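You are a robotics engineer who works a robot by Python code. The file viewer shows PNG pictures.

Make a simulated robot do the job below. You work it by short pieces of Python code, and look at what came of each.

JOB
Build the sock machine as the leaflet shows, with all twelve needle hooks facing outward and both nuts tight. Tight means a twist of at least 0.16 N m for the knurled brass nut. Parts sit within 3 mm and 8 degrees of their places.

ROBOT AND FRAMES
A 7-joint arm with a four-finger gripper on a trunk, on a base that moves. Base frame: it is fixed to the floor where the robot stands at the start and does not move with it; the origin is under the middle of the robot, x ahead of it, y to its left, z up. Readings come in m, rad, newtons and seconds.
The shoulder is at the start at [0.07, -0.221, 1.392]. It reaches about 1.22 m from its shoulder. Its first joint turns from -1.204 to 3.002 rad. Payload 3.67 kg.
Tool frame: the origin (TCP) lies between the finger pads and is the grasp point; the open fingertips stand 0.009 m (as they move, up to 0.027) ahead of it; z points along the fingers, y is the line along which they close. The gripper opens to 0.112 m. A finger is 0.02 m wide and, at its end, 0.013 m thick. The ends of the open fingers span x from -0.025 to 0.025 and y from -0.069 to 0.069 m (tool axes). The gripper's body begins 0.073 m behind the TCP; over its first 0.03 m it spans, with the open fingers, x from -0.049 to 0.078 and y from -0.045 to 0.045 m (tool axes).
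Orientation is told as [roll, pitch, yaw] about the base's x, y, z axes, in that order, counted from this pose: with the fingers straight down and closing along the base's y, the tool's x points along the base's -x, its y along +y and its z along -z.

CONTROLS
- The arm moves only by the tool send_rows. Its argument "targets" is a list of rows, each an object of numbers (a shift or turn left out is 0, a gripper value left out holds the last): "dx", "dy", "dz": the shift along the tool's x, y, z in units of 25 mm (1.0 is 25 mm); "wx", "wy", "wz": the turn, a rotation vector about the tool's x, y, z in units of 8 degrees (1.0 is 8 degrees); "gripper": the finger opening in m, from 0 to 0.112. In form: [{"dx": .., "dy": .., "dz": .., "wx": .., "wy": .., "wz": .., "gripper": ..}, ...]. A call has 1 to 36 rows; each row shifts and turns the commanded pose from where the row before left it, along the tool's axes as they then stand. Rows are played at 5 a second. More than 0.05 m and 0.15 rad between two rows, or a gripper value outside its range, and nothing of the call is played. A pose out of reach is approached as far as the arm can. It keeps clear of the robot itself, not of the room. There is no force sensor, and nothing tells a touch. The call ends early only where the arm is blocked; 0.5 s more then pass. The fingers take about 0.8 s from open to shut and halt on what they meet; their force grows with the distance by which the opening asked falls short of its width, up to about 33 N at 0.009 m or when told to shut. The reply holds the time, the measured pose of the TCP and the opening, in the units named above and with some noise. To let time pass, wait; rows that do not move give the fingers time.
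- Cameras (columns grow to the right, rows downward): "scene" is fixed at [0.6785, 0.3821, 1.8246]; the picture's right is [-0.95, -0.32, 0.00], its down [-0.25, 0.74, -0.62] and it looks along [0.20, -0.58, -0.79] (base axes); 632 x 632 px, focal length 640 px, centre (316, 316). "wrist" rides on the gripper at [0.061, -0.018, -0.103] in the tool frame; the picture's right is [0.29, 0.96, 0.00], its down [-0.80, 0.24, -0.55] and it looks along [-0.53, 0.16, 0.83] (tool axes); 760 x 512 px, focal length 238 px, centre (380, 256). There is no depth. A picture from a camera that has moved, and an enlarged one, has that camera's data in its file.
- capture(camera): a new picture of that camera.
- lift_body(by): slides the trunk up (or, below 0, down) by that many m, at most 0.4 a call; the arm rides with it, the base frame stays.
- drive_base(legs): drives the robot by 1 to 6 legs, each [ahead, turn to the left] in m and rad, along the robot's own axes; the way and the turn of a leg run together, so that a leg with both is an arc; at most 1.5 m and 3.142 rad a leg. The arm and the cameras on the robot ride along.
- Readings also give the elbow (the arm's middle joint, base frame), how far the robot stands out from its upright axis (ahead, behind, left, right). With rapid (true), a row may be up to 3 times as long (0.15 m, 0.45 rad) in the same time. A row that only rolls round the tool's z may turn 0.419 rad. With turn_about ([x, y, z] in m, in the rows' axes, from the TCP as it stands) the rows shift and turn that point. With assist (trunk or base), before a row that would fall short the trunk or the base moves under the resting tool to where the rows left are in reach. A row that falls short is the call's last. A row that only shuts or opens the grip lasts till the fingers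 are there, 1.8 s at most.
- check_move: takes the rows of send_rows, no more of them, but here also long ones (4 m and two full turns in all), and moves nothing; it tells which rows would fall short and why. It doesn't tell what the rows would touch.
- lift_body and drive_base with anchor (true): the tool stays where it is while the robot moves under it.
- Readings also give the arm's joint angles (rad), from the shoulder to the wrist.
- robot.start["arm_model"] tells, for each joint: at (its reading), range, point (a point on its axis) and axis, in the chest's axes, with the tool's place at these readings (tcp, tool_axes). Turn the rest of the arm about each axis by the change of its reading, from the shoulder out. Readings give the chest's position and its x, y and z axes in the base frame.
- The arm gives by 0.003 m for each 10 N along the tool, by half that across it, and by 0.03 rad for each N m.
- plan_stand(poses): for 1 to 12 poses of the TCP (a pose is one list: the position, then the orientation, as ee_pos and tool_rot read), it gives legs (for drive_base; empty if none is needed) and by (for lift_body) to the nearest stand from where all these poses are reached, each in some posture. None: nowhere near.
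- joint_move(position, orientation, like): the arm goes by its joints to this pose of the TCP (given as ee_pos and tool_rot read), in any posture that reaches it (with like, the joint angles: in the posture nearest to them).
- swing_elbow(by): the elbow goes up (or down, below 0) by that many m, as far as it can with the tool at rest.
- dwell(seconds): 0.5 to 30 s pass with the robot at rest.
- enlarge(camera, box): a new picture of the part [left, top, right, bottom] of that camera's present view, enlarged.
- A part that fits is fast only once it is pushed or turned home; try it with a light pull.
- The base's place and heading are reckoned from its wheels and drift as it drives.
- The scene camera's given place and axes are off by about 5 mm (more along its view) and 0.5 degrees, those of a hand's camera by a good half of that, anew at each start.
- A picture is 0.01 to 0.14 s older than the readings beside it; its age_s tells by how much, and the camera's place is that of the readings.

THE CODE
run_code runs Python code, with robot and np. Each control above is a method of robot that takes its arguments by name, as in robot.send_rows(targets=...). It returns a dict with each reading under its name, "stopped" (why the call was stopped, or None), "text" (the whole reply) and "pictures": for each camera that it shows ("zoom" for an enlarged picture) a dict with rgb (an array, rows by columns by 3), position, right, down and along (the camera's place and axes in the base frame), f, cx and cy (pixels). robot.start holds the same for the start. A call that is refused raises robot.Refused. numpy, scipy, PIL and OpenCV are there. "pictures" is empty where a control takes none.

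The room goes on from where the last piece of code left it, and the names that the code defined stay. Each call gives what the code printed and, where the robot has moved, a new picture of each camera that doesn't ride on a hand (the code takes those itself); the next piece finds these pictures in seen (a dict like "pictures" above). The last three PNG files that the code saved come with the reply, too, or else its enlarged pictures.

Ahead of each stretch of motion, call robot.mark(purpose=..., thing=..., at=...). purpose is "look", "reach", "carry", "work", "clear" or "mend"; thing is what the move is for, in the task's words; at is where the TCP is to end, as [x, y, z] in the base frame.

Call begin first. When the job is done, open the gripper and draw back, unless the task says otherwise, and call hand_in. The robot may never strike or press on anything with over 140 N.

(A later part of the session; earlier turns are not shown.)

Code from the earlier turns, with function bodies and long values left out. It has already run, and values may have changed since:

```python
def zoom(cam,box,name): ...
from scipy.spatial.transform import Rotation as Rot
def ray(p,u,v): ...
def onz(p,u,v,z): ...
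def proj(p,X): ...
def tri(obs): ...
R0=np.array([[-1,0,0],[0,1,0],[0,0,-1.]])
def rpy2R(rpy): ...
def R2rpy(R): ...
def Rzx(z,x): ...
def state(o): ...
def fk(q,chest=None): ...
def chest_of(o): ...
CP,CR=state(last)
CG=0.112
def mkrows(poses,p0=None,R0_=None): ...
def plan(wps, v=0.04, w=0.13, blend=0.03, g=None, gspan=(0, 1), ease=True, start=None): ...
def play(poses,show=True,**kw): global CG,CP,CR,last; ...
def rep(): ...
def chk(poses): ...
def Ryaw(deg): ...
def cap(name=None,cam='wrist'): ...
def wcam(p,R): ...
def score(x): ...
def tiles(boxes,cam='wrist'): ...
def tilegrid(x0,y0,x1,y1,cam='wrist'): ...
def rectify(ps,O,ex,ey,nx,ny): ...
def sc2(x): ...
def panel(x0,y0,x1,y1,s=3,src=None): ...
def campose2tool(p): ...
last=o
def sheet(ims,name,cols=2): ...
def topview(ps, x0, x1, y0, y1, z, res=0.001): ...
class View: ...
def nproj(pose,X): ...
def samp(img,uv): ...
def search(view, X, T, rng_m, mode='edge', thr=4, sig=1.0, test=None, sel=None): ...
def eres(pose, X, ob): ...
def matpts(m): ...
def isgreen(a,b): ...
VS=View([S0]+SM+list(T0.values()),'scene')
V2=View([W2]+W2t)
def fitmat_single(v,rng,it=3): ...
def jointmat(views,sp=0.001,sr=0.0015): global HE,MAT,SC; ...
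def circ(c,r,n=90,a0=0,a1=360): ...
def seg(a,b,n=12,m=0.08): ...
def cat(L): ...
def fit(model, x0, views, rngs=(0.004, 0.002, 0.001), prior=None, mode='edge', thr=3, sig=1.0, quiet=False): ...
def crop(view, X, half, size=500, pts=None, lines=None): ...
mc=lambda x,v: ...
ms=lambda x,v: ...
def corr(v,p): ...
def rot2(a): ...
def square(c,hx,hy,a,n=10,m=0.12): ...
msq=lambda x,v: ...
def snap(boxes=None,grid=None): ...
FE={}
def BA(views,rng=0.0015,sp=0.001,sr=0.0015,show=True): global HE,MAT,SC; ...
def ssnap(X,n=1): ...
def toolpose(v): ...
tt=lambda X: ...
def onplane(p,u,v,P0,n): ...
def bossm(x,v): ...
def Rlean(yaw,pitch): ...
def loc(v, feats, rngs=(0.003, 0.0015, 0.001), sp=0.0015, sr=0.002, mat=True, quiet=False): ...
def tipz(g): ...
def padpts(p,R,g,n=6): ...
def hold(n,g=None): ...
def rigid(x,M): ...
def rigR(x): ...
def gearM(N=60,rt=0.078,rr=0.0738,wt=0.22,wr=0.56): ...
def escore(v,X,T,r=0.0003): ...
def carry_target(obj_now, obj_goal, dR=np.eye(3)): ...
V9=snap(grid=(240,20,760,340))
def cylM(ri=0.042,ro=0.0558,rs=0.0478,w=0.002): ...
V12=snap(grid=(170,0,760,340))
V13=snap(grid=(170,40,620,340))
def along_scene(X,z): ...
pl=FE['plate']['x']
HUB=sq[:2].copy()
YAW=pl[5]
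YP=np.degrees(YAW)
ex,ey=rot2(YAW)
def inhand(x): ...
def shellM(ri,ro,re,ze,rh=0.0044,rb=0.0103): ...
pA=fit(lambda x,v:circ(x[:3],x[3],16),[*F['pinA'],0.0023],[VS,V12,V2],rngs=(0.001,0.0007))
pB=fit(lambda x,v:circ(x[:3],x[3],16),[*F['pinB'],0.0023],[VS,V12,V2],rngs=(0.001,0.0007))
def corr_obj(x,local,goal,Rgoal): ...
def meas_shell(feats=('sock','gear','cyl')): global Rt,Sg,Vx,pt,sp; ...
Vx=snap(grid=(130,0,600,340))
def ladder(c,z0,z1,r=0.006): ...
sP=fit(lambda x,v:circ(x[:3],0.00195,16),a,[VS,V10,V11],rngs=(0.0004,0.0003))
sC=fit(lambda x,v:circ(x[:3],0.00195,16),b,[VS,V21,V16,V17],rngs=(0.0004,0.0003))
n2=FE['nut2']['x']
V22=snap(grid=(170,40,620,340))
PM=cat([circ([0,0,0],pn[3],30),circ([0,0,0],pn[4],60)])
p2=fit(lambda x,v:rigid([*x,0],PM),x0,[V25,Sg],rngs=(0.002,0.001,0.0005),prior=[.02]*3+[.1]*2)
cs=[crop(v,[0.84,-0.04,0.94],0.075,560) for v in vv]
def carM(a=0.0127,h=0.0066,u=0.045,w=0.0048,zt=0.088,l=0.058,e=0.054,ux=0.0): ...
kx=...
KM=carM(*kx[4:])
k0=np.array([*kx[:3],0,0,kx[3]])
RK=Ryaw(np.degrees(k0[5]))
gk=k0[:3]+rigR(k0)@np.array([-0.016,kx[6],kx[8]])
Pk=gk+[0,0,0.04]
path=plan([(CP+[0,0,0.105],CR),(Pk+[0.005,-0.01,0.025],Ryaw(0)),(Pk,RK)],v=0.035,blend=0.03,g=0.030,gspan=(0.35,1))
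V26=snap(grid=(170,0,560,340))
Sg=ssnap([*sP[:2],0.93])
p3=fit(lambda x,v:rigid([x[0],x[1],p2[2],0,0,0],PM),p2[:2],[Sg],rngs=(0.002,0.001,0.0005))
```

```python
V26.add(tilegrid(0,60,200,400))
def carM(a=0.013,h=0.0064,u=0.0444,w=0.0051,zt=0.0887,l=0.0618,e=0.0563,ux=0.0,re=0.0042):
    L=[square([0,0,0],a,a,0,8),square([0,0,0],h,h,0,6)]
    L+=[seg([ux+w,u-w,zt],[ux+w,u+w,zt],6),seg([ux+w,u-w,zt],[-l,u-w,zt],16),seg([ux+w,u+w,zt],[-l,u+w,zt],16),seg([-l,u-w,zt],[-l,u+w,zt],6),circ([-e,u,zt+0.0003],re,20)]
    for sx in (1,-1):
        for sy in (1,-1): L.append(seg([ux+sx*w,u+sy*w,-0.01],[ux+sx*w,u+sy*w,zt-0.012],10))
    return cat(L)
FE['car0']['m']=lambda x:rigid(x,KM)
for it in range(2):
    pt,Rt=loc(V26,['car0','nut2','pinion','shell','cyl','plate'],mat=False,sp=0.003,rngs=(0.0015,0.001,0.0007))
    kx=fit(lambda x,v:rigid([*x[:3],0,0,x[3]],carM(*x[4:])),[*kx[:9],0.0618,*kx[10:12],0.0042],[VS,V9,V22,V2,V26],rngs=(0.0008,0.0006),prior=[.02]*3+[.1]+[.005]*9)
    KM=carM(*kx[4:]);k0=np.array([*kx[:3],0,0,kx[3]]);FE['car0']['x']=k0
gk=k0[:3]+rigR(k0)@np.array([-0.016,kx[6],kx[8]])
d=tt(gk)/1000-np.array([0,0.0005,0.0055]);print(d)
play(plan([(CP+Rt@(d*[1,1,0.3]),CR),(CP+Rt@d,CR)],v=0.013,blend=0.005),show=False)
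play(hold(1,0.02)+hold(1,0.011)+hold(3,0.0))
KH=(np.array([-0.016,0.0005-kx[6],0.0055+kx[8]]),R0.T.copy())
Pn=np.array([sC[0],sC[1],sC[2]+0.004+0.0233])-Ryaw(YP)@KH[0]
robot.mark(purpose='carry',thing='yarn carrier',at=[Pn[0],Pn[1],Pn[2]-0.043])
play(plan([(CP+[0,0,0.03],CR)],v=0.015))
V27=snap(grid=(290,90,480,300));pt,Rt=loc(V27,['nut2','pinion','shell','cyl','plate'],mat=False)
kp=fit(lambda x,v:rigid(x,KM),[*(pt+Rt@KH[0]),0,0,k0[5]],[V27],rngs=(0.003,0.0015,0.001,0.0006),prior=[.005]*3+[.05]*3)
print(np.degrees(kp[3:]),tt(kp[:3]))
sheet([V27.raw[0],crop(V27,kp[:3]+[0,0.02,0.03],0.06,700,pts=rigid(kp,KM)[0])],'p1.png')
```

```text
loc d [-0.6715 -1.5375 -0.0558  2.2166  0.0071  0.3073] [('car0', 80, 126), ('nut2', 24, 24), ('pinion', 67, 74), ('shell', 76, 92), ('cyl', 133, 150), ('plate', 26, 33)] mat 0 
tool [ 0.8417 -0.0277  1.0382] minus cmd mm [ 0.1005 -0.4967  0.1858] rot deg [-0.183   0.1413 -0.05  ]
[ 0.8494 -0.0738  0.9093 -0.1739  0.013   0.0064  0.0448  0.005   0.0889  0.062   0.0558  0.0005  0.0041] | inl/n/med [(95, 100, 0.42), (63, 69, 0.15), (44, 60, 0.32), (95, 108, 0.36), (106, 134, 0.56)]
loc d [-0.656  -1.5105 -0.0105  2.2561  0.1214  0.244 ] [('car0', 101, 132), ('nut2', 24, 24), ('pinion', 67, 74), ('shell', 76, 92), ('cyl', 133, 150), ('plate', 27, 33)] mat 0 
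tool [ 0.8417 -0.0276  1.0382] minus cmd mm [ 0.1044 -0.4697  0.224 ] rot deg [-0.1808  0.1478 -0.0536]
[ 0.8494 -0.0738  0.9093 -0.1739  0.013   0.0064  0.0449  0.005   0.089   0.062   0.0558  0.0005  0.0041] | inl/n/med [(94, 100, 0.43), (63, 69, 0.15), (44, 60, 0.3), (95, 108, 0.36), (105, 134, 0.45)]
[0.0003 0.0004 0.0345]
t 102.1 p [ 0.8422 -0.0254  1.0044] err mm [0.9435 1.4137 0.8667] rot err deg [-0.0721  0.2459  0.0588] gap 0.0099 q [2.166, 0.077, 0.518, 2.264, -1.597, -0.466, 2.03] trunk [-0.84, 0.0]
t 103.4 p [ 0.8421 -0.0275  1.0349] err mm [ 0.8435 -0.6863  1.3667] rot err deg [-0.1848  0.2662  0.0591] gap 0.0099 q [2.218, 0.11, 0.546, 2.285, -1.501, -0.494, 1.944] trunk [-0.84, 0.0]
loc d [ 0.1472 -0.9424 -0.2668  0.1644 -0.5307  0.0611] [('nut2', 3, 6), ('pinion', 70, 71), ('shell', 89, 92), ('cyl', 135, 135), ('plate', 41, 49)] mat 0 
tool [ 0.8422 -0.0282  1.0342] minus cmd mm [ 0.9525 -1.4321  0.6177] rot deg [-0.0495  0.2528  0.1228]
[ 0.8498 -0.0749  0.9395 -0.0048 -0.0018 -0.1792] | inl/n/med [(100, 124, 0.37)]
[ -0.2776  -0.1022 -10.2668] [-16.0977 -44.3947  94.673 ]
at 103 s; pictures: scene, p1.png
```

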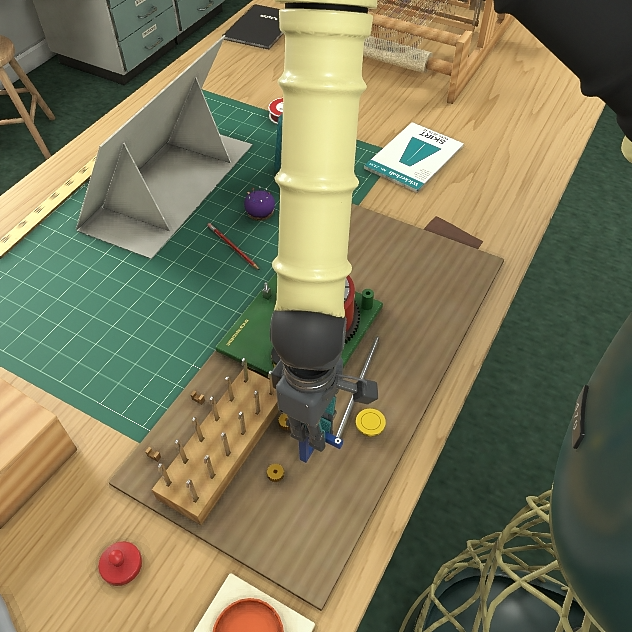

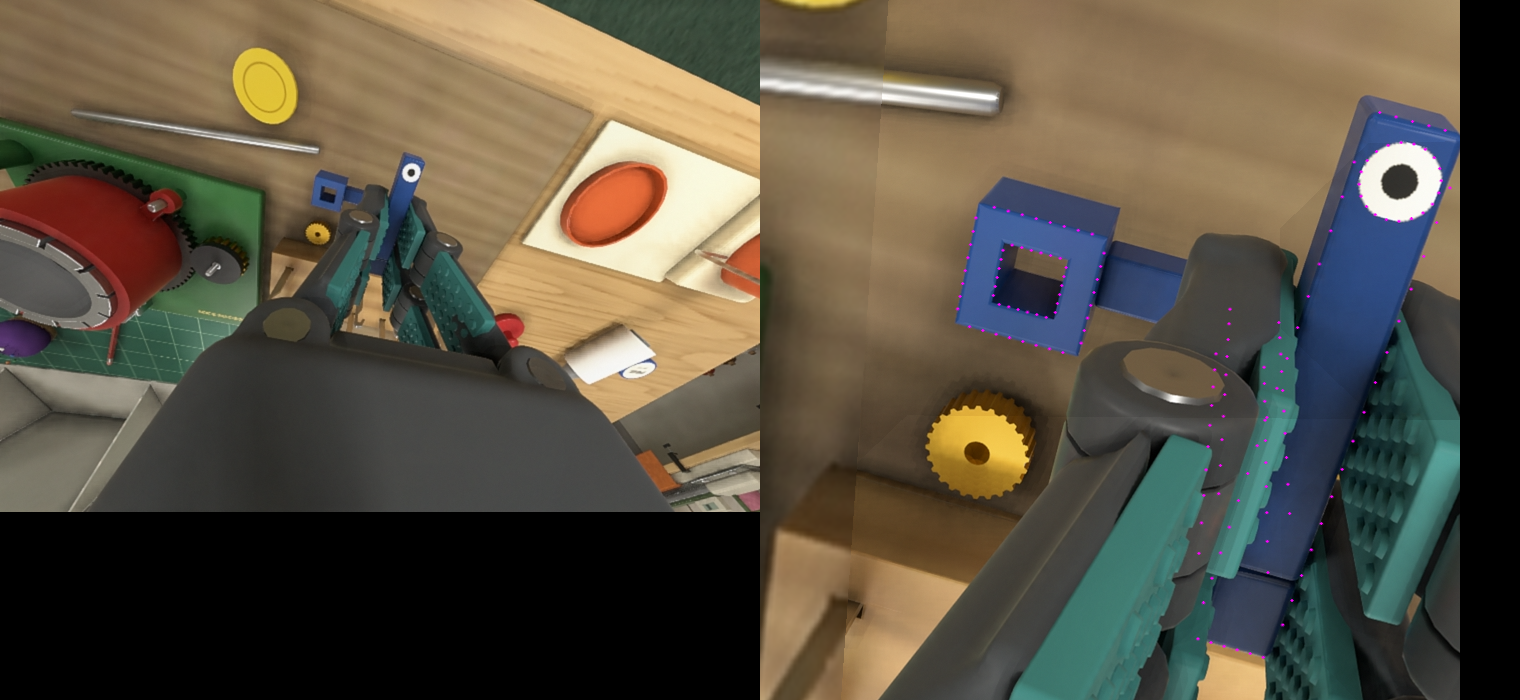

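```python
KH=inhand(kp);RKg=Rot.from_rotvec([0,0,YAW]).as_matrix()
Pn,Rn=corr_obj(kp,[0,0,-0.0233],[sC[0],sC[1],sC[2]+0.003],RKg)
path=plan([([CP[0],CP[1]-0.01,1.135],CR),([Pn[0],Pn[1],1.135],Rn),(Pn+[0,0,0.035],Rn)],v=0.035,blend=0.035)
path=path[:-1]+plan([(path[-1][0],Rn),(Pn,Rn)],v=0.016,start=path[-2][:2],blend=0.01);chk(path)
play(path)
def meas_car():
    global pt,Rt,kp,Vx,Sg
    Vx=snap(grid=(170,0,620,340));pt,Rt=loc(Vx,['shell','cyl','plate','pinion']);Sg=ssnap([*sC[:2]+[0,0.02],pt[2]-0.07])
    r=Rot.from_matrix(Rt@KH[1]).as_euler('xyz')
    kp=fit(lambda x,v:rigid(x,KM),[*(pt+Rt@KH[0]),*r],[Vx,Sg],rngs=(0.002,0.001,0.0006),prior=[.005]*3+[.05]*3)
    bot=kp[:3]+rigR(kp)@[0,0,-0.0233]
    print(np.degrees(kp[3:]),tt(kp[:3]),'bottom off',(bot[:2]-sC[:2])*1000,bot[2])
    P=rigid(kp,KM)[0]
    sheet([crop(Vx,kp[:3]+[0,0.01,0.0],0.05,700,pts=P),crop(Sg,kp[:3]+[0,0.02,0.02],0.08,700,pts=P)],'p1.png');return bot
bot=meas_car()
```

```text
18 every row is in reach
t 107.5 p [ 1.0308 -0.2781  1.0643] err mm [ 1.6131 -0.1063  0.6378] rot err deg [-0.1139  0.1592 -0.0667] gap 0.0099 q [2.21, 0.644, 0.435, 1.95, -1.23, -0.778, 1.038] trunk [-0.84, 0.0]
loc d [-2.2478  0.2614 -1.3247  0.0868 -0.2888  0.8133] [('shell', 69, 97), ('cyl', 126, 126), ('plate', 32, 39), ('pinion', 45, 60)] mat 566 0.37
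tool [ 1.0288 -0.2781  1.0632] minus cmd mm [-0.3572 -0.1106 -0.4896] rot deg [-0.0627  0.1981  0.0186]
[ 1.0362 -0.3242  0.9688  0.0012  0.0012 -0.1777] | inl/n/med [(84, 117, 0.27), (69, 81, 0.26)]
[  0.067    0.0689 -10.1806] [-15.9136 -44.309   94.1205] bottom off [-1.4989  1.4297] 0.9455389933344029
at 108 s; pictures: scene, p1.png
```

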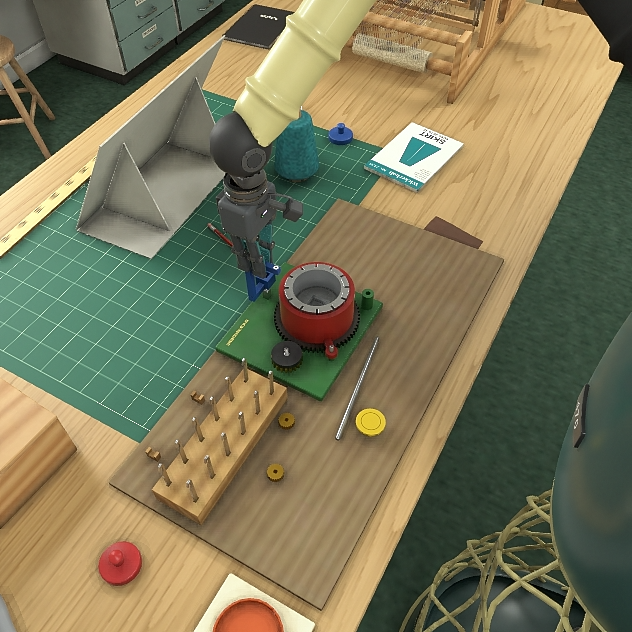

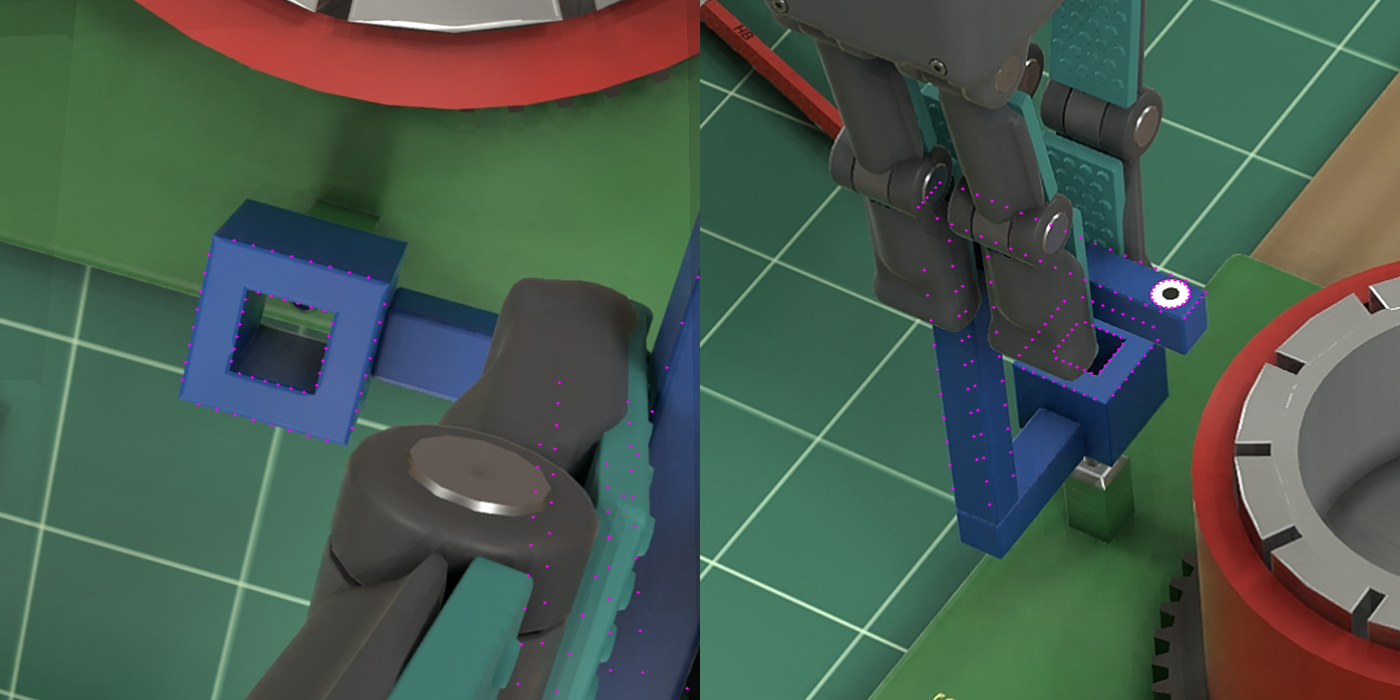

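```python
c=np.array([*(sC[:2]-bot[:2]),0]);Pa=CP+c;b0=bot[2]
play(plan([(Pa+[0,0,-0.005],CR),(Pa+[0,0,0.920-b0],CR)],v=0.007,blend=0.002))
e=state(last)[0][2]-CP[2]
if e<0.003: play(plan([(Pa+[0,0,0.9025-b0],CR)],v=0.005)+[(Pa+[0,0,0.9025-b0],CR,None)])
bot=meas_car()
```

```text
t 109.0 p [ 1.03   -0.2803  1.0372] err mm [-0.6858 -0.8766 -0.9232] rot err deg [-0.0575  0.149  -0.067 ] gap 0.0099 q [2.171, 0.634, 0.428, 1.936, -1.255, -0.747, 1.052] trunk [-0.84, 0.0]
t 110.2 p [ 1.0311 -0.2804  1.0229] err mm [ 0.4142 -0.9766  2.2768] rot err deg [-0.1139  0.1592 -0.0667] gap 0.0099 q [2.147, 0.621, 0.419, 1.925, -1.264, -0.723, 1.059] trunk [-0.84, 0.0]
loc d [-1.3277 -0.234   0.4579  0.8644  0.8887 -0.4204] [('shell', 48, 81), ('cyl', 113, 114), ('plate', 29, 30), ('pinion', 33, 52)] mat 452 0.36
tool [ 1.0302 -0.279   1.0222] minus cmd mm [-0.5036  0.435   1.5908] rot deg [-0.0612  0.2347  0.0275]
[ 1.0375 -0.3251  0.9279  0.0014  0.0013 -0.1786] | inl/n/med [(65, 105, 0.48), (60, 65, 0.33)]
[  0.0809   0.0773 -10.2336] [-15.9162 -44.3266  94.1397] bottom off [-0.2036  0.5371] 0.9045552867176389
at 110 s; pictures: scene, p1.png
```

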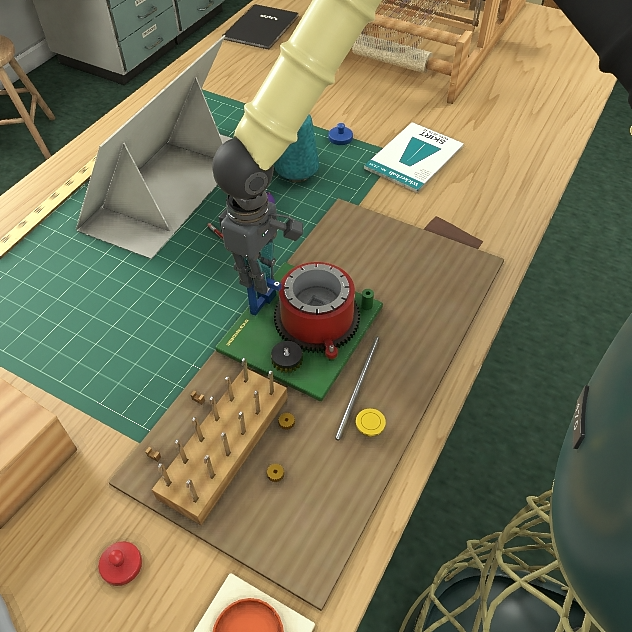

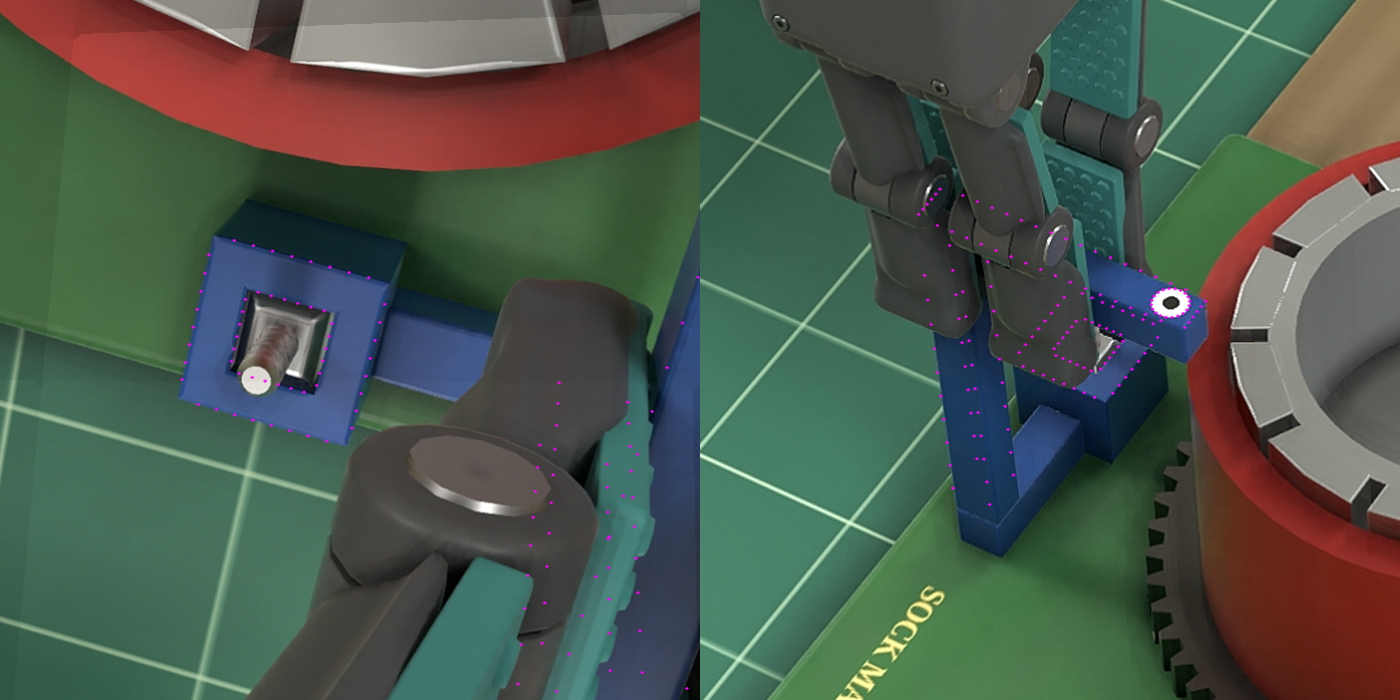

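```python
FE['car']=dict(x=kp.copy(),m=lambda x:rigid(x,KM),views=[Vx]);V28=Vx
g=last['finger_gap']
cw=crop(V28,pt+Rt@[0.02,0,-0.03],0.045,800);cs_=crop(ssnap(pt+[0,0,0.06],2),pt+[0,0,0.06],0.11,800)
sheet([cw,cs_],'p1.png')
```

```text
at 110 s; pictures: p1.png
```

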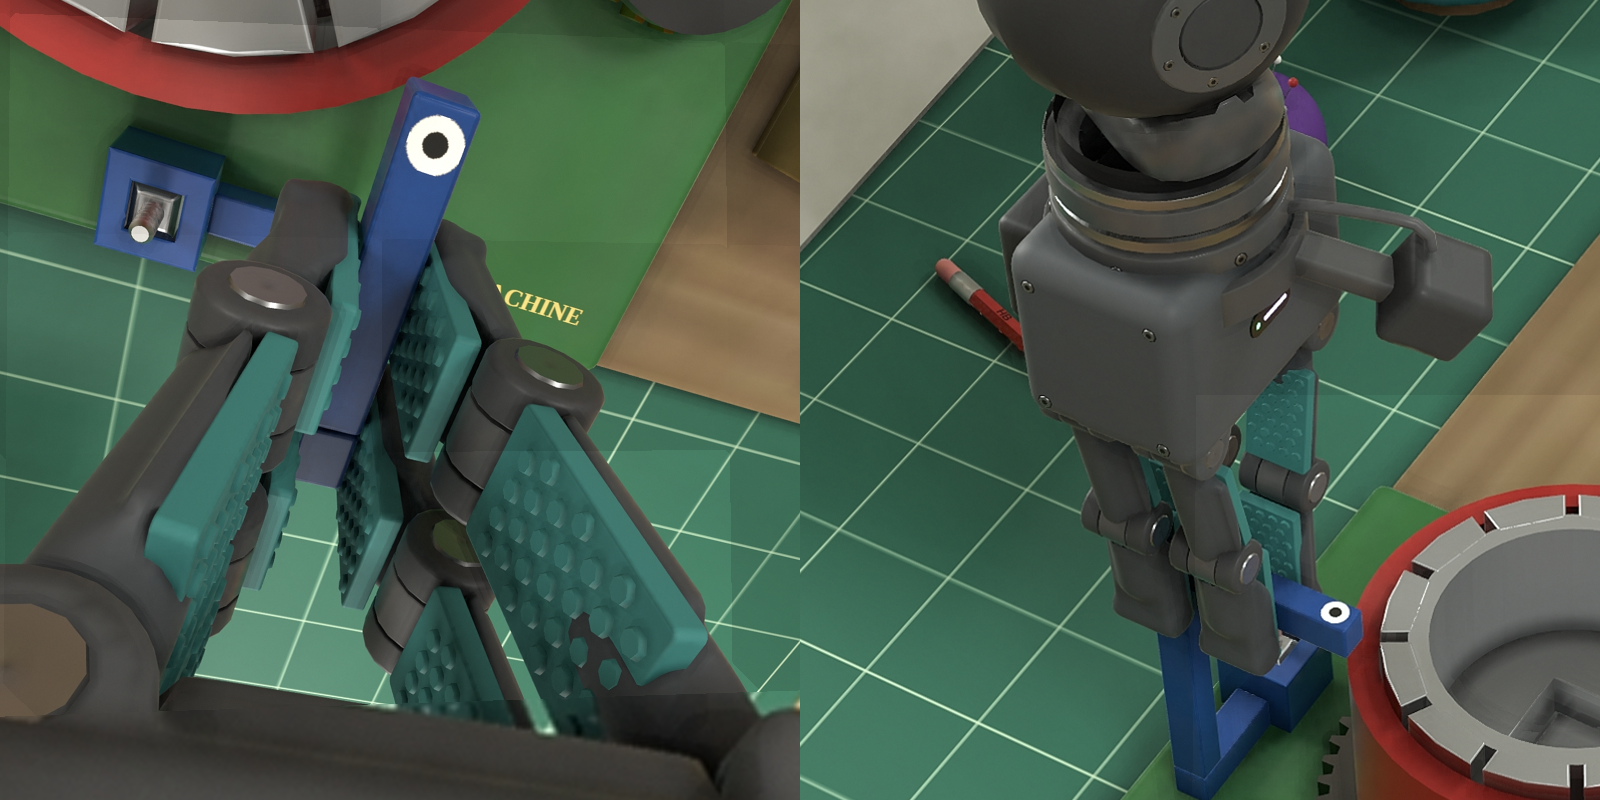

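```python
for nm,a,b in [('knuckle+',(550,367),(447,568)),('knuckle-',(268,286),(519,487))]:
    X,e=tri([(cw,*a),(cs_,*b)]);print(nm,tt(X),e)
w0=V28.pics()[0]
for nm,a,b in [('pivot+',(546,372),(425,450)),('pivot-',(287,324),(528,328))]:
    X,e=tri([(w0,*a),(cs_,*b)]);print(nm,tt(X),e)
for nm,uv in [('kn edge',(603,395)),('kn edge',(200,280))]: print(nm,tt(onplane(cw,*uv,pt+Rt[:,0]*0.0235,Rt[:,0])))
for nm,uv in [('body corner',(228,388)),('body corner',(385,465)),('body top',(215,262))]: print(nm,tt(onplane(cs_,*uv,pt+Rt[:,1]*0.045,Rt[:,1])))
```

```text
knuckle+ [ 24.7599  18.5634 -21.803 ] [0.0004, 0.0004]
knuckle- [ 25.6356 -17.1255 -22.3138] [0.0, 0.0]
pivot+ [ 27.1897  26.5629 -77.2865] [0.0, 0.0]
pivot- [ 25.9977 -27.0634 -76.533 ] [0.0003, 0.0003]
kn edge [ 23.5     26.7045 -21.8774]
kn edge [ 23.5    -24.4896 -21.1289]
body corner [-21.7265  45.     -93.2268]
body corner [ 27.725   45.     -88.4822]
body top [ -19.4763   45.     -139.7235]
at 110 s; pictures: none, as the robot has not moved
```

```python
def tipz(g): return -0.077+np.sqrt(0.0557**2-(g/2-0.014)**2)+0.0493
FOFF=np.array([-0.0007,0.0005,0])
def boxpts(lo,hi,s=0.004):
    ax=[np.linspace(a,b,max(2,int(np.ceil((b-a)/s))+1)) for a,b in zip(lo,hi)]
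    G=np.stack(np.meshgrid(*ax,indexing='ij'),-1).reshape(-1,3)
    return G[(np.isclose(G,lo)|np.isclose(G,hi)).any(1)]
_hb=np.concatenate([boxpts([-0.03,-0.045,-0.145],[0.03,0.045,-0.073],0.006),boxpts([-0.049,-0.02,-0.125],[-0.03,0.02,-0.073],0.006),boxpts([0.03,-0.04,-0.135],[0.085,0.003,-0.088],0.006),boxpts([-0.045,-0.045,-0.27],[0.045,0.045,-0.145],0.015)])
def handpts(g):
    t=tipz(g);L=[_hb];a=np.linspace(0,2*np.pi,14,endpoint=False)
    for s in (1,-1):
        for x0,x1 in ((0.005,0.025),(-0.025,-0.005)):
            L.append(boxpts([x0,g/2,t-0.045],[x1,g/2+0.0135,t+0.0005],0.003)*[1,s,1])
            k=np.array([g/2+0.013,t-0.0493]);pv=np.array([0.027,-0.077])
            for u in np.linspace(0,1,12):
                c=k+(pv-k)*u;r=0.008 if u<1 else 0.01
                L.append(np.array([[x,s*(c[0]+r*np.cos(b)),c[1]+r*np.sin(b)] for x in np.linspace(x0-0.0005,x1+0.0005,6) for b in a]))
    return np.concatenate(L)+FOFF
def sd_box(P,c,h,yaw=0):
    e1,e2=rot2(yaw);d=P-np.array(c);q=np.abs(np.stack([d@e1,d@e2,d[:,2]],1))-np.array(h)
    return np.linalg.norm(np.maximum(q,0),axis=1)+np.minimum(q.max(1),0)
def sd_cyl(P,c,r,z0,z1):
    q=np.stack([np.linalg.norm(P[:,:2]-np.array(c[:2]),axis=1)-r,np.abs(P[:,2]-(z0+z1)/2)-(z1-z0)/2],1)
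    return np.linalg.norm(np.maximum(q,0),axis=1)+np.minimum(q.max(1),0)
def PF(x,y,z): return np.array([*HUB,0])+ex*x+ey*y+[0,0,z]
OB={'board':lambda P:P[:,2]-0.886,
 'plate':lambda P:sd_box(P,[pl[0],pl[1],0.895],[pl[3],pl[4],0.009],YAW),
 'shell':lambda P:np.minimum(sd_cyl(P,HUB,0.066,0.9,0.9855),sd_cyl(P,HUB,0.056,0.9,0.992)),
 'gear':lambda P:sd_cyl(P,HUB,0.0785,0.9,0.917),
 'pins':lambda P:np.min([f for c in (pA,pB) for f in (sd_cyl(P,c,0.0038,0.9,0.941),sd_cyl(P,c,0.0106,0.9,0.928))],0),
 'sock':lambda P:sd_cyl(P,FE['sock']['x'],0.011,0.9,0.94),
 'pinion':lambda P:sd_cyl(P,sP,0.027,0.9,0.9255),
 'carrier':lambda P:np.min([sd_box(P,PF(0.1075,0,0.916),[0.013,0.013,0.012],YAW),sd_box(P,PF(0.108,0.0455,0.96),[0.005,0.005,0.057],YAW),sd_box(P,PF(0.079,0.0455,1.012),[0.034,0.005,0.005],YAW)],0),
 'rack':lambda P:sd_box(P,[0.9905,-0.0235,0.905],[0.0435,0.124,0.019],YAW),
 'needles':lambda P:np.minimum(sd_box(P,np.array([0.9905,-0.0235,0.95])-ex*0.025,[0.003,0.113,0.04],YAW),sd_box(P,np.array([0.9905,-0.0235,0.95])+ex*0.025,[0.003,0.113,0.04],YAW))}
_hp={}
def clear(p,R,g,skip=(),extra=None):
    k=round(g,4)
    if k not in _hp: _hp[k]=handpts(k)
    P=_hp[k]@R.T+p
    if extra is not None: P=np.concatenate([P,extra@R.T+p])
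    d={n:f(P).min() for n,f in OB.items() if n not in skip};n=min(d,key=d.get);return d[n],n
for nm,s,zs in (('C',sC,0.928),('P',sP,0.9255)):
    for xo in (0,0.014,-0.0155):
        print(nm,xo)
        for g in (0.026,0.033):
            row=[]
            for yw in range(-180,180,15):
                R=Ryaw(yw);p=np.array([s[0],s[1],zs+0.004+0.028])-R@np.array([xo,0.0005,0])
                row.append(int(round(clear(p,R,g,skip=('pinion',) if nm=='P' else ())[0]*1000)))
            print('  ',g,row)
print(list(range(-180,180,15)))
```

```text
C 0
   0.026 [4, 0, -2, -1, 2, 4, 4, 1, 0, -2, 0, 4, 4, 0, -3, -1, 2, 4, 4, 0, -1, -3, -1, 4]
   0.033 [1, -2, -3, -4, -2, 4, 2, -3, -3, -4, -2, 2, 2, -2, -4, -3, -1, 4, 2, -3, -4, -4, -2, 2]
C 0.014
   0.026 [0, -8, -9, -7, 1, 4, 4, 4, 4, 4, 4, 4, 4, 1, -4, -5, -5, -2, 0, -4, -8, -9, -5, 2]
   0.033 [0, -8, -10, -8, -2, 4, 3, 3, 4, 4, 2, 3, 2, -2, -5, -4, -4, -3, 2, -5, -10, -10, -5, 1]
C -0.0155
   0.026 [4, 1, -4, -5, -5, -3, 0, -4, -8, -9, -5, 1, 0, -8, -9, -7, 1, 4, 4, 4, 4, 4, 4, 4]
   0.033 [2, -2, -5, -4, -4, -3, 2, -5, -10, -10, -5, 1, 0, -8, -10, -8, -2, 4, 3, 3, 4, 4, 2, 3]
P 0
   0.026 [4, -1, -3, 1, 8, 12, 12, 5, -1, -3, 1, 6, 5, -1, -2, 2, 9, 12, 12, 6, 0, -2, 1, 6]
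   0.033 [1, -4, -5, -1, 8, 12, 12, 4, -3, -5, -3, 2, 1, -4, -4, 1, 9, 13, 12, 6, -2, -5, -3, 2]
P 0.014
   0.026 [4, -4, -10, -10, -6, 0, -2, -9, -10, -8, 0, 6, 5, 5, 9, 12, 13, 18, 16, 13, 12, 7, 5, 6]
   0.033 [1, -7, -11, -12, -6, 1, -2, -9, -13, -10, -3, 2, 2, 2, 6, 10, 12, 17, 15, 11, 10, 4, 1, 2]
P -0.0155
   0.026 [5, 5, 9, 12, 13, 18, 16, 12, 12, 7, 5, 6, 4, -4, -10, -10, -6, 0, -2, -9, -10, -8, 0, 6]
   0.033 [2, 2, 7, 10, 12, 17, 15, 11, 10, 4, 1, 2, 1, -7, -11, -12, -6, 1, -2, -10, -13, -10, -3, 2]
[-180, -165, -150, -135, -120, -105, -90, -75, -60, -45, -30, -15, 0, 15, 30, 45, 60, 75, 90, 105, 120, 135, 150, 165]
at 110 s; pictures: none, as the robot has not moved
```

```python
def pathclear(path,skip=(),extra=None,g=None):
    gg=CG if g is None else g;out=[]
    for p,R,x in path:
        if x is not None and g is None: gg=x
        out.append(clear(p,R,max(gg,0.003),skip,extra))
    i=int(np.argmin([o[0] for o in out]));print('min clearance mm',round(out[i][0]*1000,1),out[i][1],'row',i,'of',len(path))
n1=FE['nut1']['x'];NG=np.array([0.014,0.0005,0.0165])   # nut's top centre in the tool frame when gripped
RN=Ryaw(YP+180);Pn1=n1[:3]-RN@NG
print(clear(Pn1,RN,0.034),clear(Pn1,RN,0.034,skip=('board',)))
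robot.mark(purpose='clear',thing='yarn carrier',at=list(CP+[0,0,0.05]))
play([(CP+[0,0,0.001],CR,0.014),(CP+[0,0,0.0015],CR,0.022),(CP+[0,0,0.0015],CR,None)],show=False)
robot.mark(purpose='reach',thing='knurled brass nut',at=list(Pn1))
path=plan([(CP+[0,0,0.045],CR),([0.965,-0.185,1.07],Ryaw(80)),(Pn1+[0,0,0.125],RN),(Pn1+[0,0,0.08],RN)],v=0.035,w=0.14,blend=0.03,g=0.035,gspan=(0.2,1))
path=path[:-1]+plan([(path[-1][0],RN),(Pn1+[0,0,0.025],RN)],v=0.025,start=path[-2][:2],blend=0.01);chk(path);pathclear(path[1:])
play(path)
V29=snap(grid=(170,60,620,340));pt,Rt=loc(V29,['nut1','nut2','plate'],mat=False,sp=0.003);print(tt(n1[:3]))
sheet([V29.raw[0],crop(V29,n1[:3],0.04,600,pts=circ(n1[:3],n1[3],20)[0])],'p1.png')
```

```text
(np.float64(0.00294218843094729), 'board') (np.float64(0.011594700791345551), 'rack')
30 every row is in reach
min clearance mm 11.6 carrier row 0 of 29
t 117.4 p [ 0.8995 -0.0913  0.9429] err mm [ 1.8044 -0.346   0.5387] rot err deg [-0.1027  0.0766  0.0806] gap 0.0353 q [1.89, 0.442, 0.654, 2.142, -1.747, -0.77, -1.328] trunk [-0.84, 0.0]
loc d [ 0.7516 -1.0459 -0.4281  3.4213 -1.9734 -0.8407] [('nut1', 24, 24), ('nut2', 24, 24), ('plate', 8, 23)] mat 0 
tool [ 0.9001 -0.0909  0.9425] minus cmd mm [2.3781 0.0853 0.1533] rot deg [ 0.1553 -0.0234 -0.0013]
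[11.6778  1.1189 41.6495]
at 117 s; pictures: scene, p1.png
```

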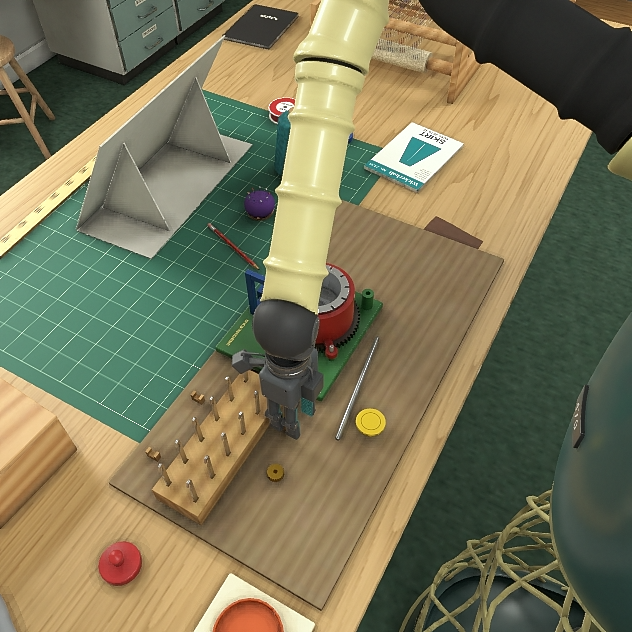

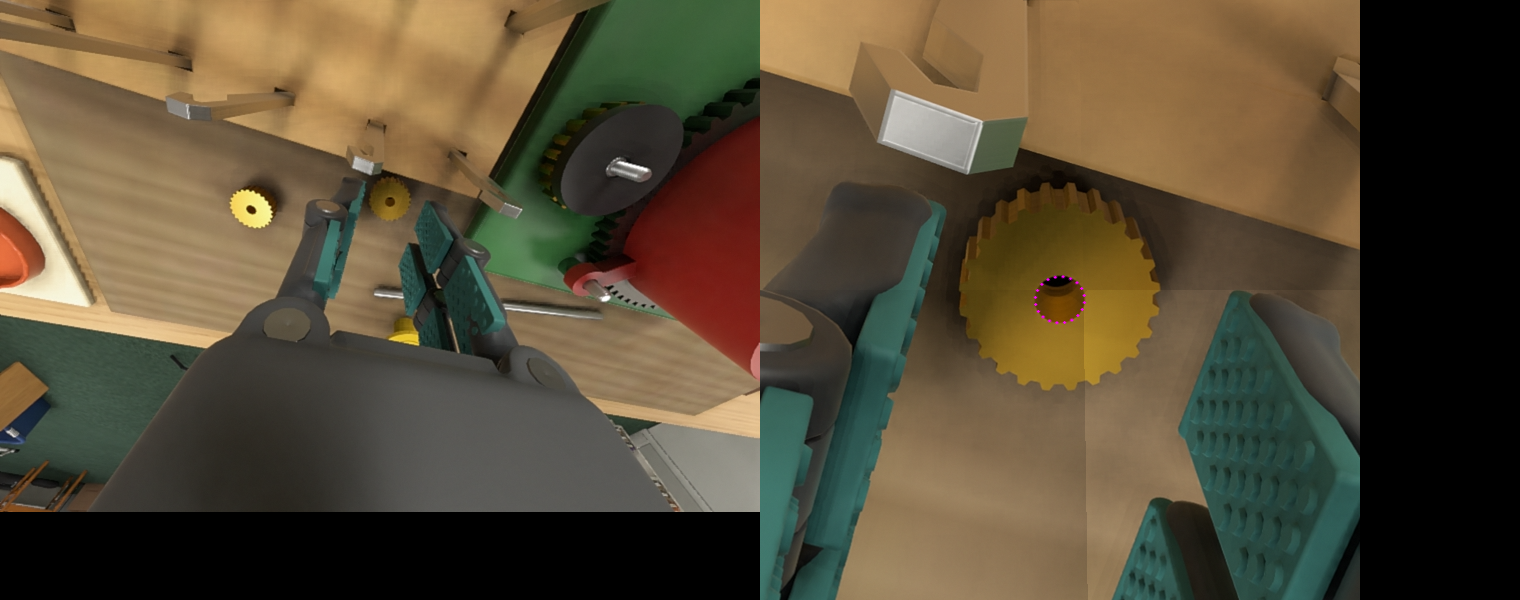

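```python
V29.add(tilegrid(0,0,640,110))
def nutM(rt=0.0132,rr=0.0122,wt=0.4,wr=0.5,rh=0.0033,N=24):
    L=[];p=2*np.pi/N;P=lambda r,a:np.array([r*np.cos(a),r*np.sin(a),0])
    for k in range(N):
        a=k*p
        L+=[seg(P(rt,a-wt*p/2),P(rt,a+wt*p/2),1,0.5),seg(P(rt,a+wt*p/2),P(rr,a+wr*p/2),1,0.5),seg(P(rr,a+wr*p/2),P(rr,a+p-wr*p/2),1,0.5),seg(P(rr,a-wr*p/2),P(rt,a-wt*p/2),1,0.5)]
    return cat(L+[circ([0,0,0],rh,24)])
best=max(((escore(V29,*rigid([*n2[:3],0,0,ph],nutM(N=N)),0.0003),N,ph) for N in (20,22,24,26) for ph in np.linspace(0,2*np.pi/N,10,endpoint=False)));print(best)
nx=fit(lambda x,v:rigid([*n2[:3],0,0,x[0]],nutM(*x[1:],N=best[1])),[best[2],0.0132,0.0122,0.4,0.5,0.0033],[V29,V13,V22],rngs=(0.0006,0.0004),prior=[.1,.003,.003,.3,.3,.002])
NM=nutM(*nx[1:],N=best[1]);NN=best[1]
d=tt(n1[:3])/1000-NG
play(plan([(CP+Rt@(d*[1,1,0.3]),CR),(CP+Rt@d,CR)],v=0.010,blend=0.004),show=False)
play(hold(1,0.027)+hold(3,0.012))
RNP=Ryaw(165)
Pn=np.array([sP[0],sP[1],sP[2]+0.003+0.0149])-RNP@NG
robot.mark(purpose='carry',thing='knurled brass nut',at=list(Pn-[0,0,0.004]))
path=plan([(CP+[-0.002,0,0.075],CR),(Pn+[-0.022,0.02,0.055],RNP),(Pn+[0,0,0.04],RNP)],v=0.03,blend=0.02)
path=path[:-1]+plan([(path[-1][0],RNP),(Pn,RNP)],v=0.015,start=path[-2][:2],blend=0.01)
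nutpts=circ(NG+[0,0,0.015],0.0133,16)[0]
pathclear(path[1:],extra=nutpts,g=0.026);chk(path)
```

```text
(np.float64(4274.578630164245), 24, np.float64(0.0))
[-0.0021  0.0135  0.0125  0.3952  0.4958  0.0033] | inl/n/med [(120, 120, 0.45), (120, 120, 0.47), (72, 75, 0.21)]
t 119.8 p [ 0.895  -0.0903  0.9176] err mm [-0.3108  0.7837  0.3895] rot err deg [-0.1027  0.0766  0.0806] gap 0.0244 q [1.852, 0.422, 0.637, 2.121, -1.794, -0.749, -1.295] trunk [-0.84, 0.0]
min clearance mm 7.8 needles row 3 of 11
12 every row is in reach
at 120 s; pictures: scene, 881_zoom.png, 882_zoom.png, 883_zoom.png
```

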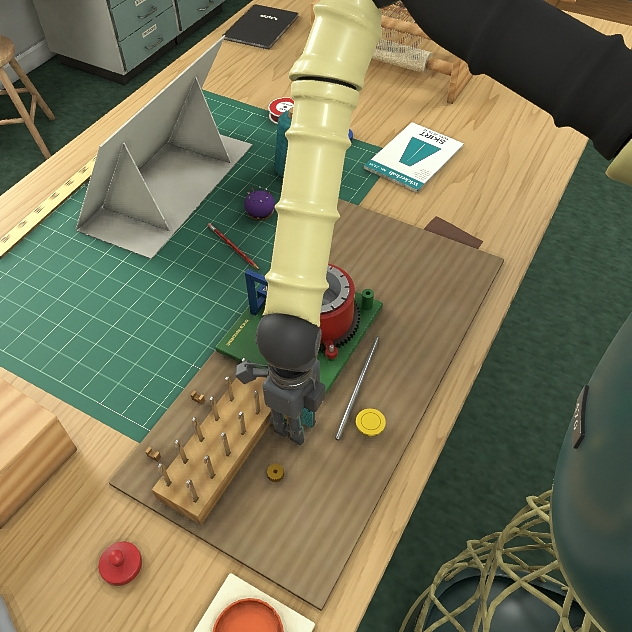

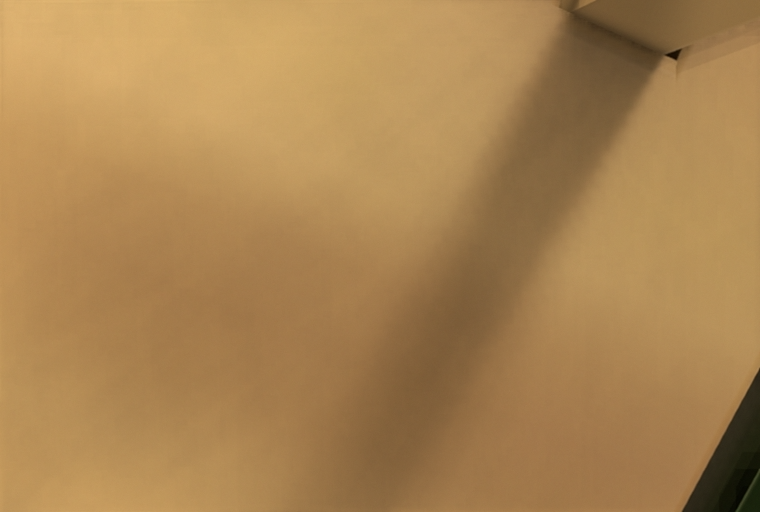

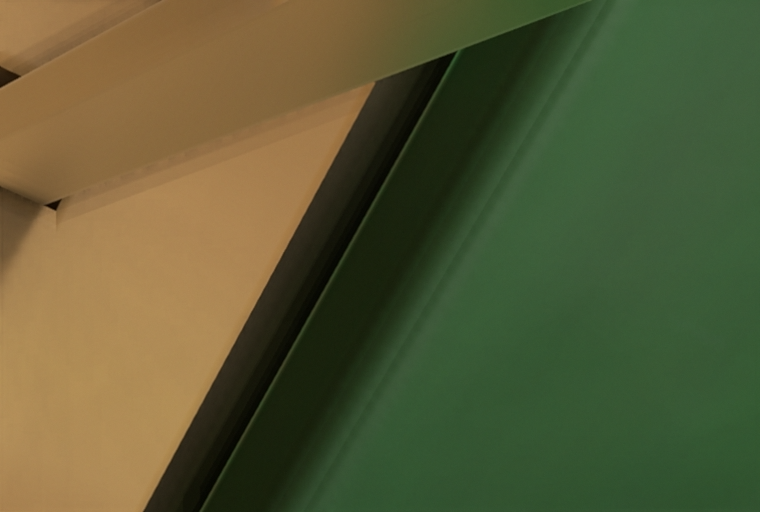

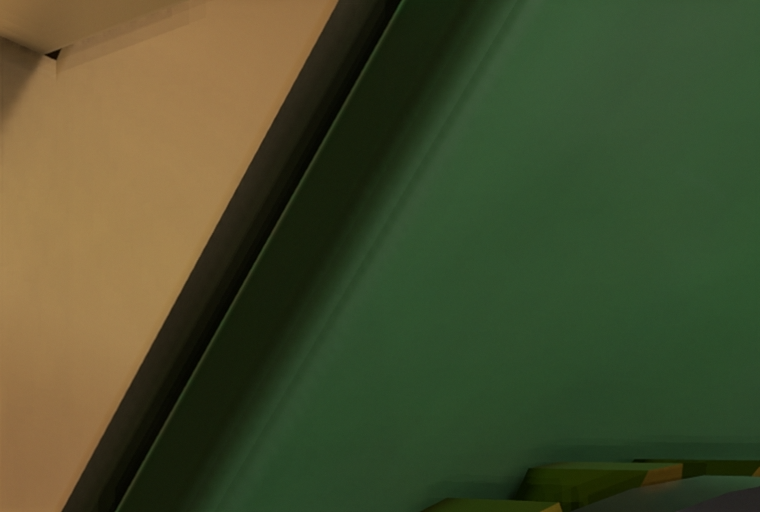

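```python
path=plan([(CP+[-0.004,-0.003,0.115],CR),(Pn+[-0.003,0.003,0.055],RNP),(Pn+[0,0,0.04],RNP)],v=0.03,blend=0.03)
path=path[:-1]+plan([(path[-1][0],RNP),(Pn,RNP)],v=0.015,start=path[-2][:2],blend=0.01)
pathclear(path[1:],extra=nutpts,g=0.026)
play(path)
def fitnut(views,x0,quiet=False):
    x0=np.array(x0,float)
    y=fit(lambda x,v:rigid([x[0],x[1],x0[2],0,0,0],circ([0,0,0],0.0033,24)),x0[:2],views[:1],rngs=(0.002,0.001),quiet=True,prior=[.004,.004])
    ph=max((escore(views[0],*rigid([*y,x0[2],0,0,ph],NM),0.0004),ph) for ph in np.linspace(0,2*np.pi/24,10,endpoint=False))[1]
    return fit(lambda x,v:rigid(x,NM),[*y,x0[2],0,0,ph],views,rngs=(0.0008,0.0005,0.0003),prior=[.005]*3+[.1]*3,quiet=quiet)
V30=snap(grid=(170,0,620,340));pt,Rt=loc(V30,['shell','cyl','plate','pinion','car']);Sg=ssnap([*sP[:2],0.95])
nn=fitnut([V30,Sg],[*(pt+Rt@NG),0,0,0]);bot=nn[:3]+rigR(nn)@[0,0,-0.0149]
print(np.degrees(nn[3:]),tt(nn[:3]),'off',(bot[:2]-sP[:2])*1000,bot[2])
P=np.concatenate([rigid(nn,NM)[0],circ(sP,0.002,12)[0]])
sheet([crop(V30,nn[:3],0.035,700,pts=P),crop(Sg,nn[:3],0.05,700,pts=P)],'p1.png')
```

```text
min clearance mm 10.2 shell row 12 of 13
t 123.1 p [ 0.937  -0.1979  0.9764] err mm [-0.3336  0.0049  1.127 ] rot err deg [0.251  0.0514 0.0116] gap 0.0244 q [2.0, 0.639, 0.567, 2.122, -1.639, -0.771, -1.548] trunk [-0.84, 0.0]
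loc d [ 0.3837  0.9256  0.5051 -2.908  -1.3049  0.232 ] [('shell', 41, 62), ('cyl', 190, 199), ('plate', 15, 19), ('pinion', 12, 30), ('car', 55, 74)] mat 0 
tool [ 0.9393 -0.1973  0.9748] minus cmd mm [ 1.9831  0.6426 -0.4683] rot deg [-0.0793 -0.0045  0.0343]
[ 0.9534 -0.2017  0.9586 -0.0054 -0.0057  0.136 ] | inl/n/med [(81, 86, 0.21), (21, 21, 0.31)]
[-0.3075 -0.3248  7.7949] [14.7756  0.6567 16.2596] off [2.7802 0.1965] 0.9436528414414136
at 123 s; pictures: scene, p1.png
```

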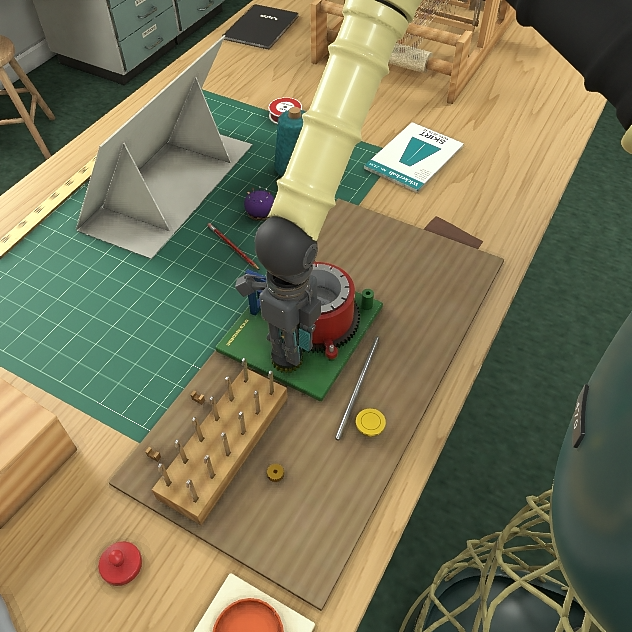

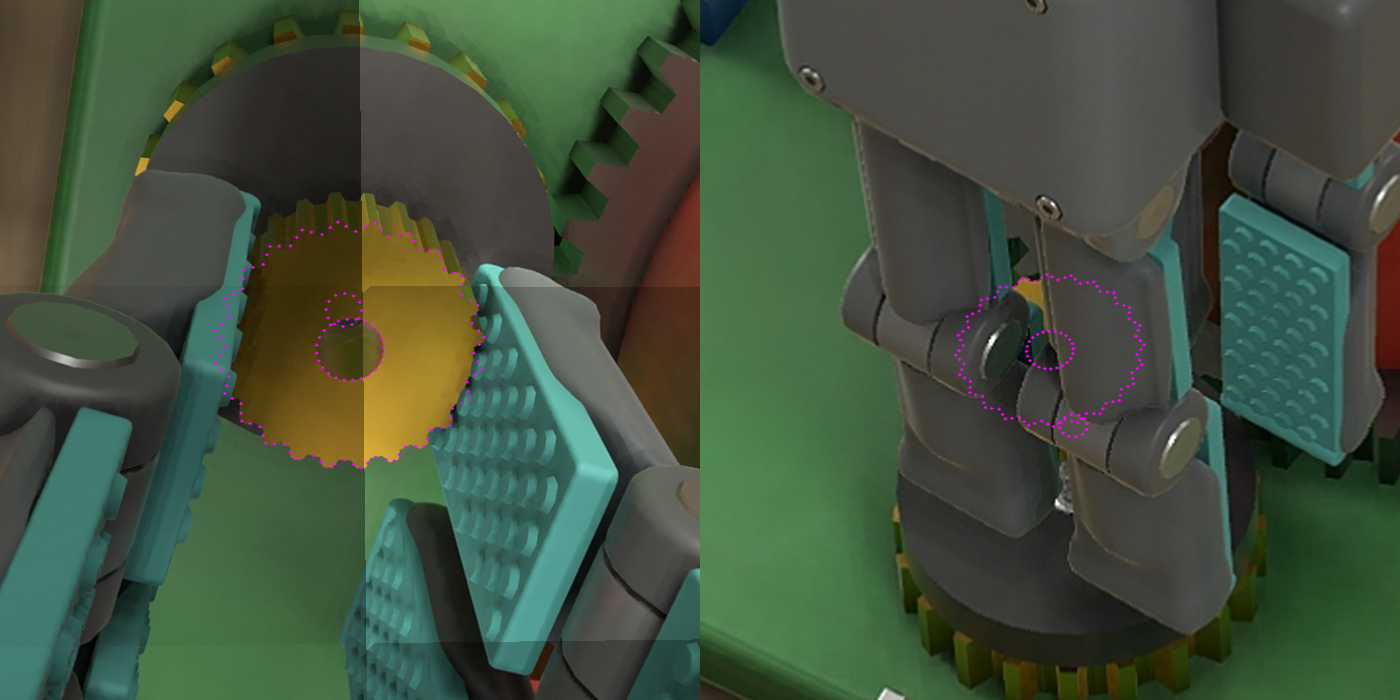

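```python
NH=tt(nn[:3])/1000
def meas_nut(s,feats=('shell','cyl','plate','car'),show=True,grid=(170,0,620,340),x0=None):
    global pt,Rt,nn,Vx
    Vx=snap(grid=grid);pt,Rt=loc(Vx,list(feats),quiet=True)
    nn=fitnut([Vx],[*(pt+Rt@NH),0,0,0] if x0 is None else x0);bot=nn[:3]+rigR(nn)@[0,0,-0.0149]
    print('hand-cmd',(pt-CP)*1000,'nut rot',np.degrees(nn[3:]),'in tool',tt(nn[:3]),'off',(bot[:2]-s[:2])*1000,'bottom',round(bot[2],4))
    if show: sheet([Vx.raw[0],crop(Vx,nn[:3],0.03,600,pts=np.concatenate([rigid(nn,NM)[0],circ(s,0.002,12)[0]]))],'p1.png')
    return bot
Pn=CP+np.array([*(sP[:2]-bot[:2]),-0.0012])
play([(Pn,CR,None)]*2)
bot=meas_nut(sP)
```

```text
t 123.7 p [ 0.9348 -0.1988  0.9741] err mm [ 0.2466 -0.6986  0.027 ] rot err deg [ 0.1404  0.0809 -0.1029] gap 0.0244 q [1.991, 0.646, 0.571, 2.126, -1.651, -0.777, -1.539] trunk [-0.84, 0.0]
[ 0.9506 -0.202   0.9568 -0.0077 -0.0014  0.1351] | inl/n/med [(83, 89, 0.18)]
hand-cmd [ 2.044   0.6482 -0.8505] nut rot [-0.444  -0.0804  7.7415] in tool [14.6924  0.7017 16.4718] off [-0.0987 -0.0729] bottom 0.9419
at 124 s; pictures: scene, p1.png
```

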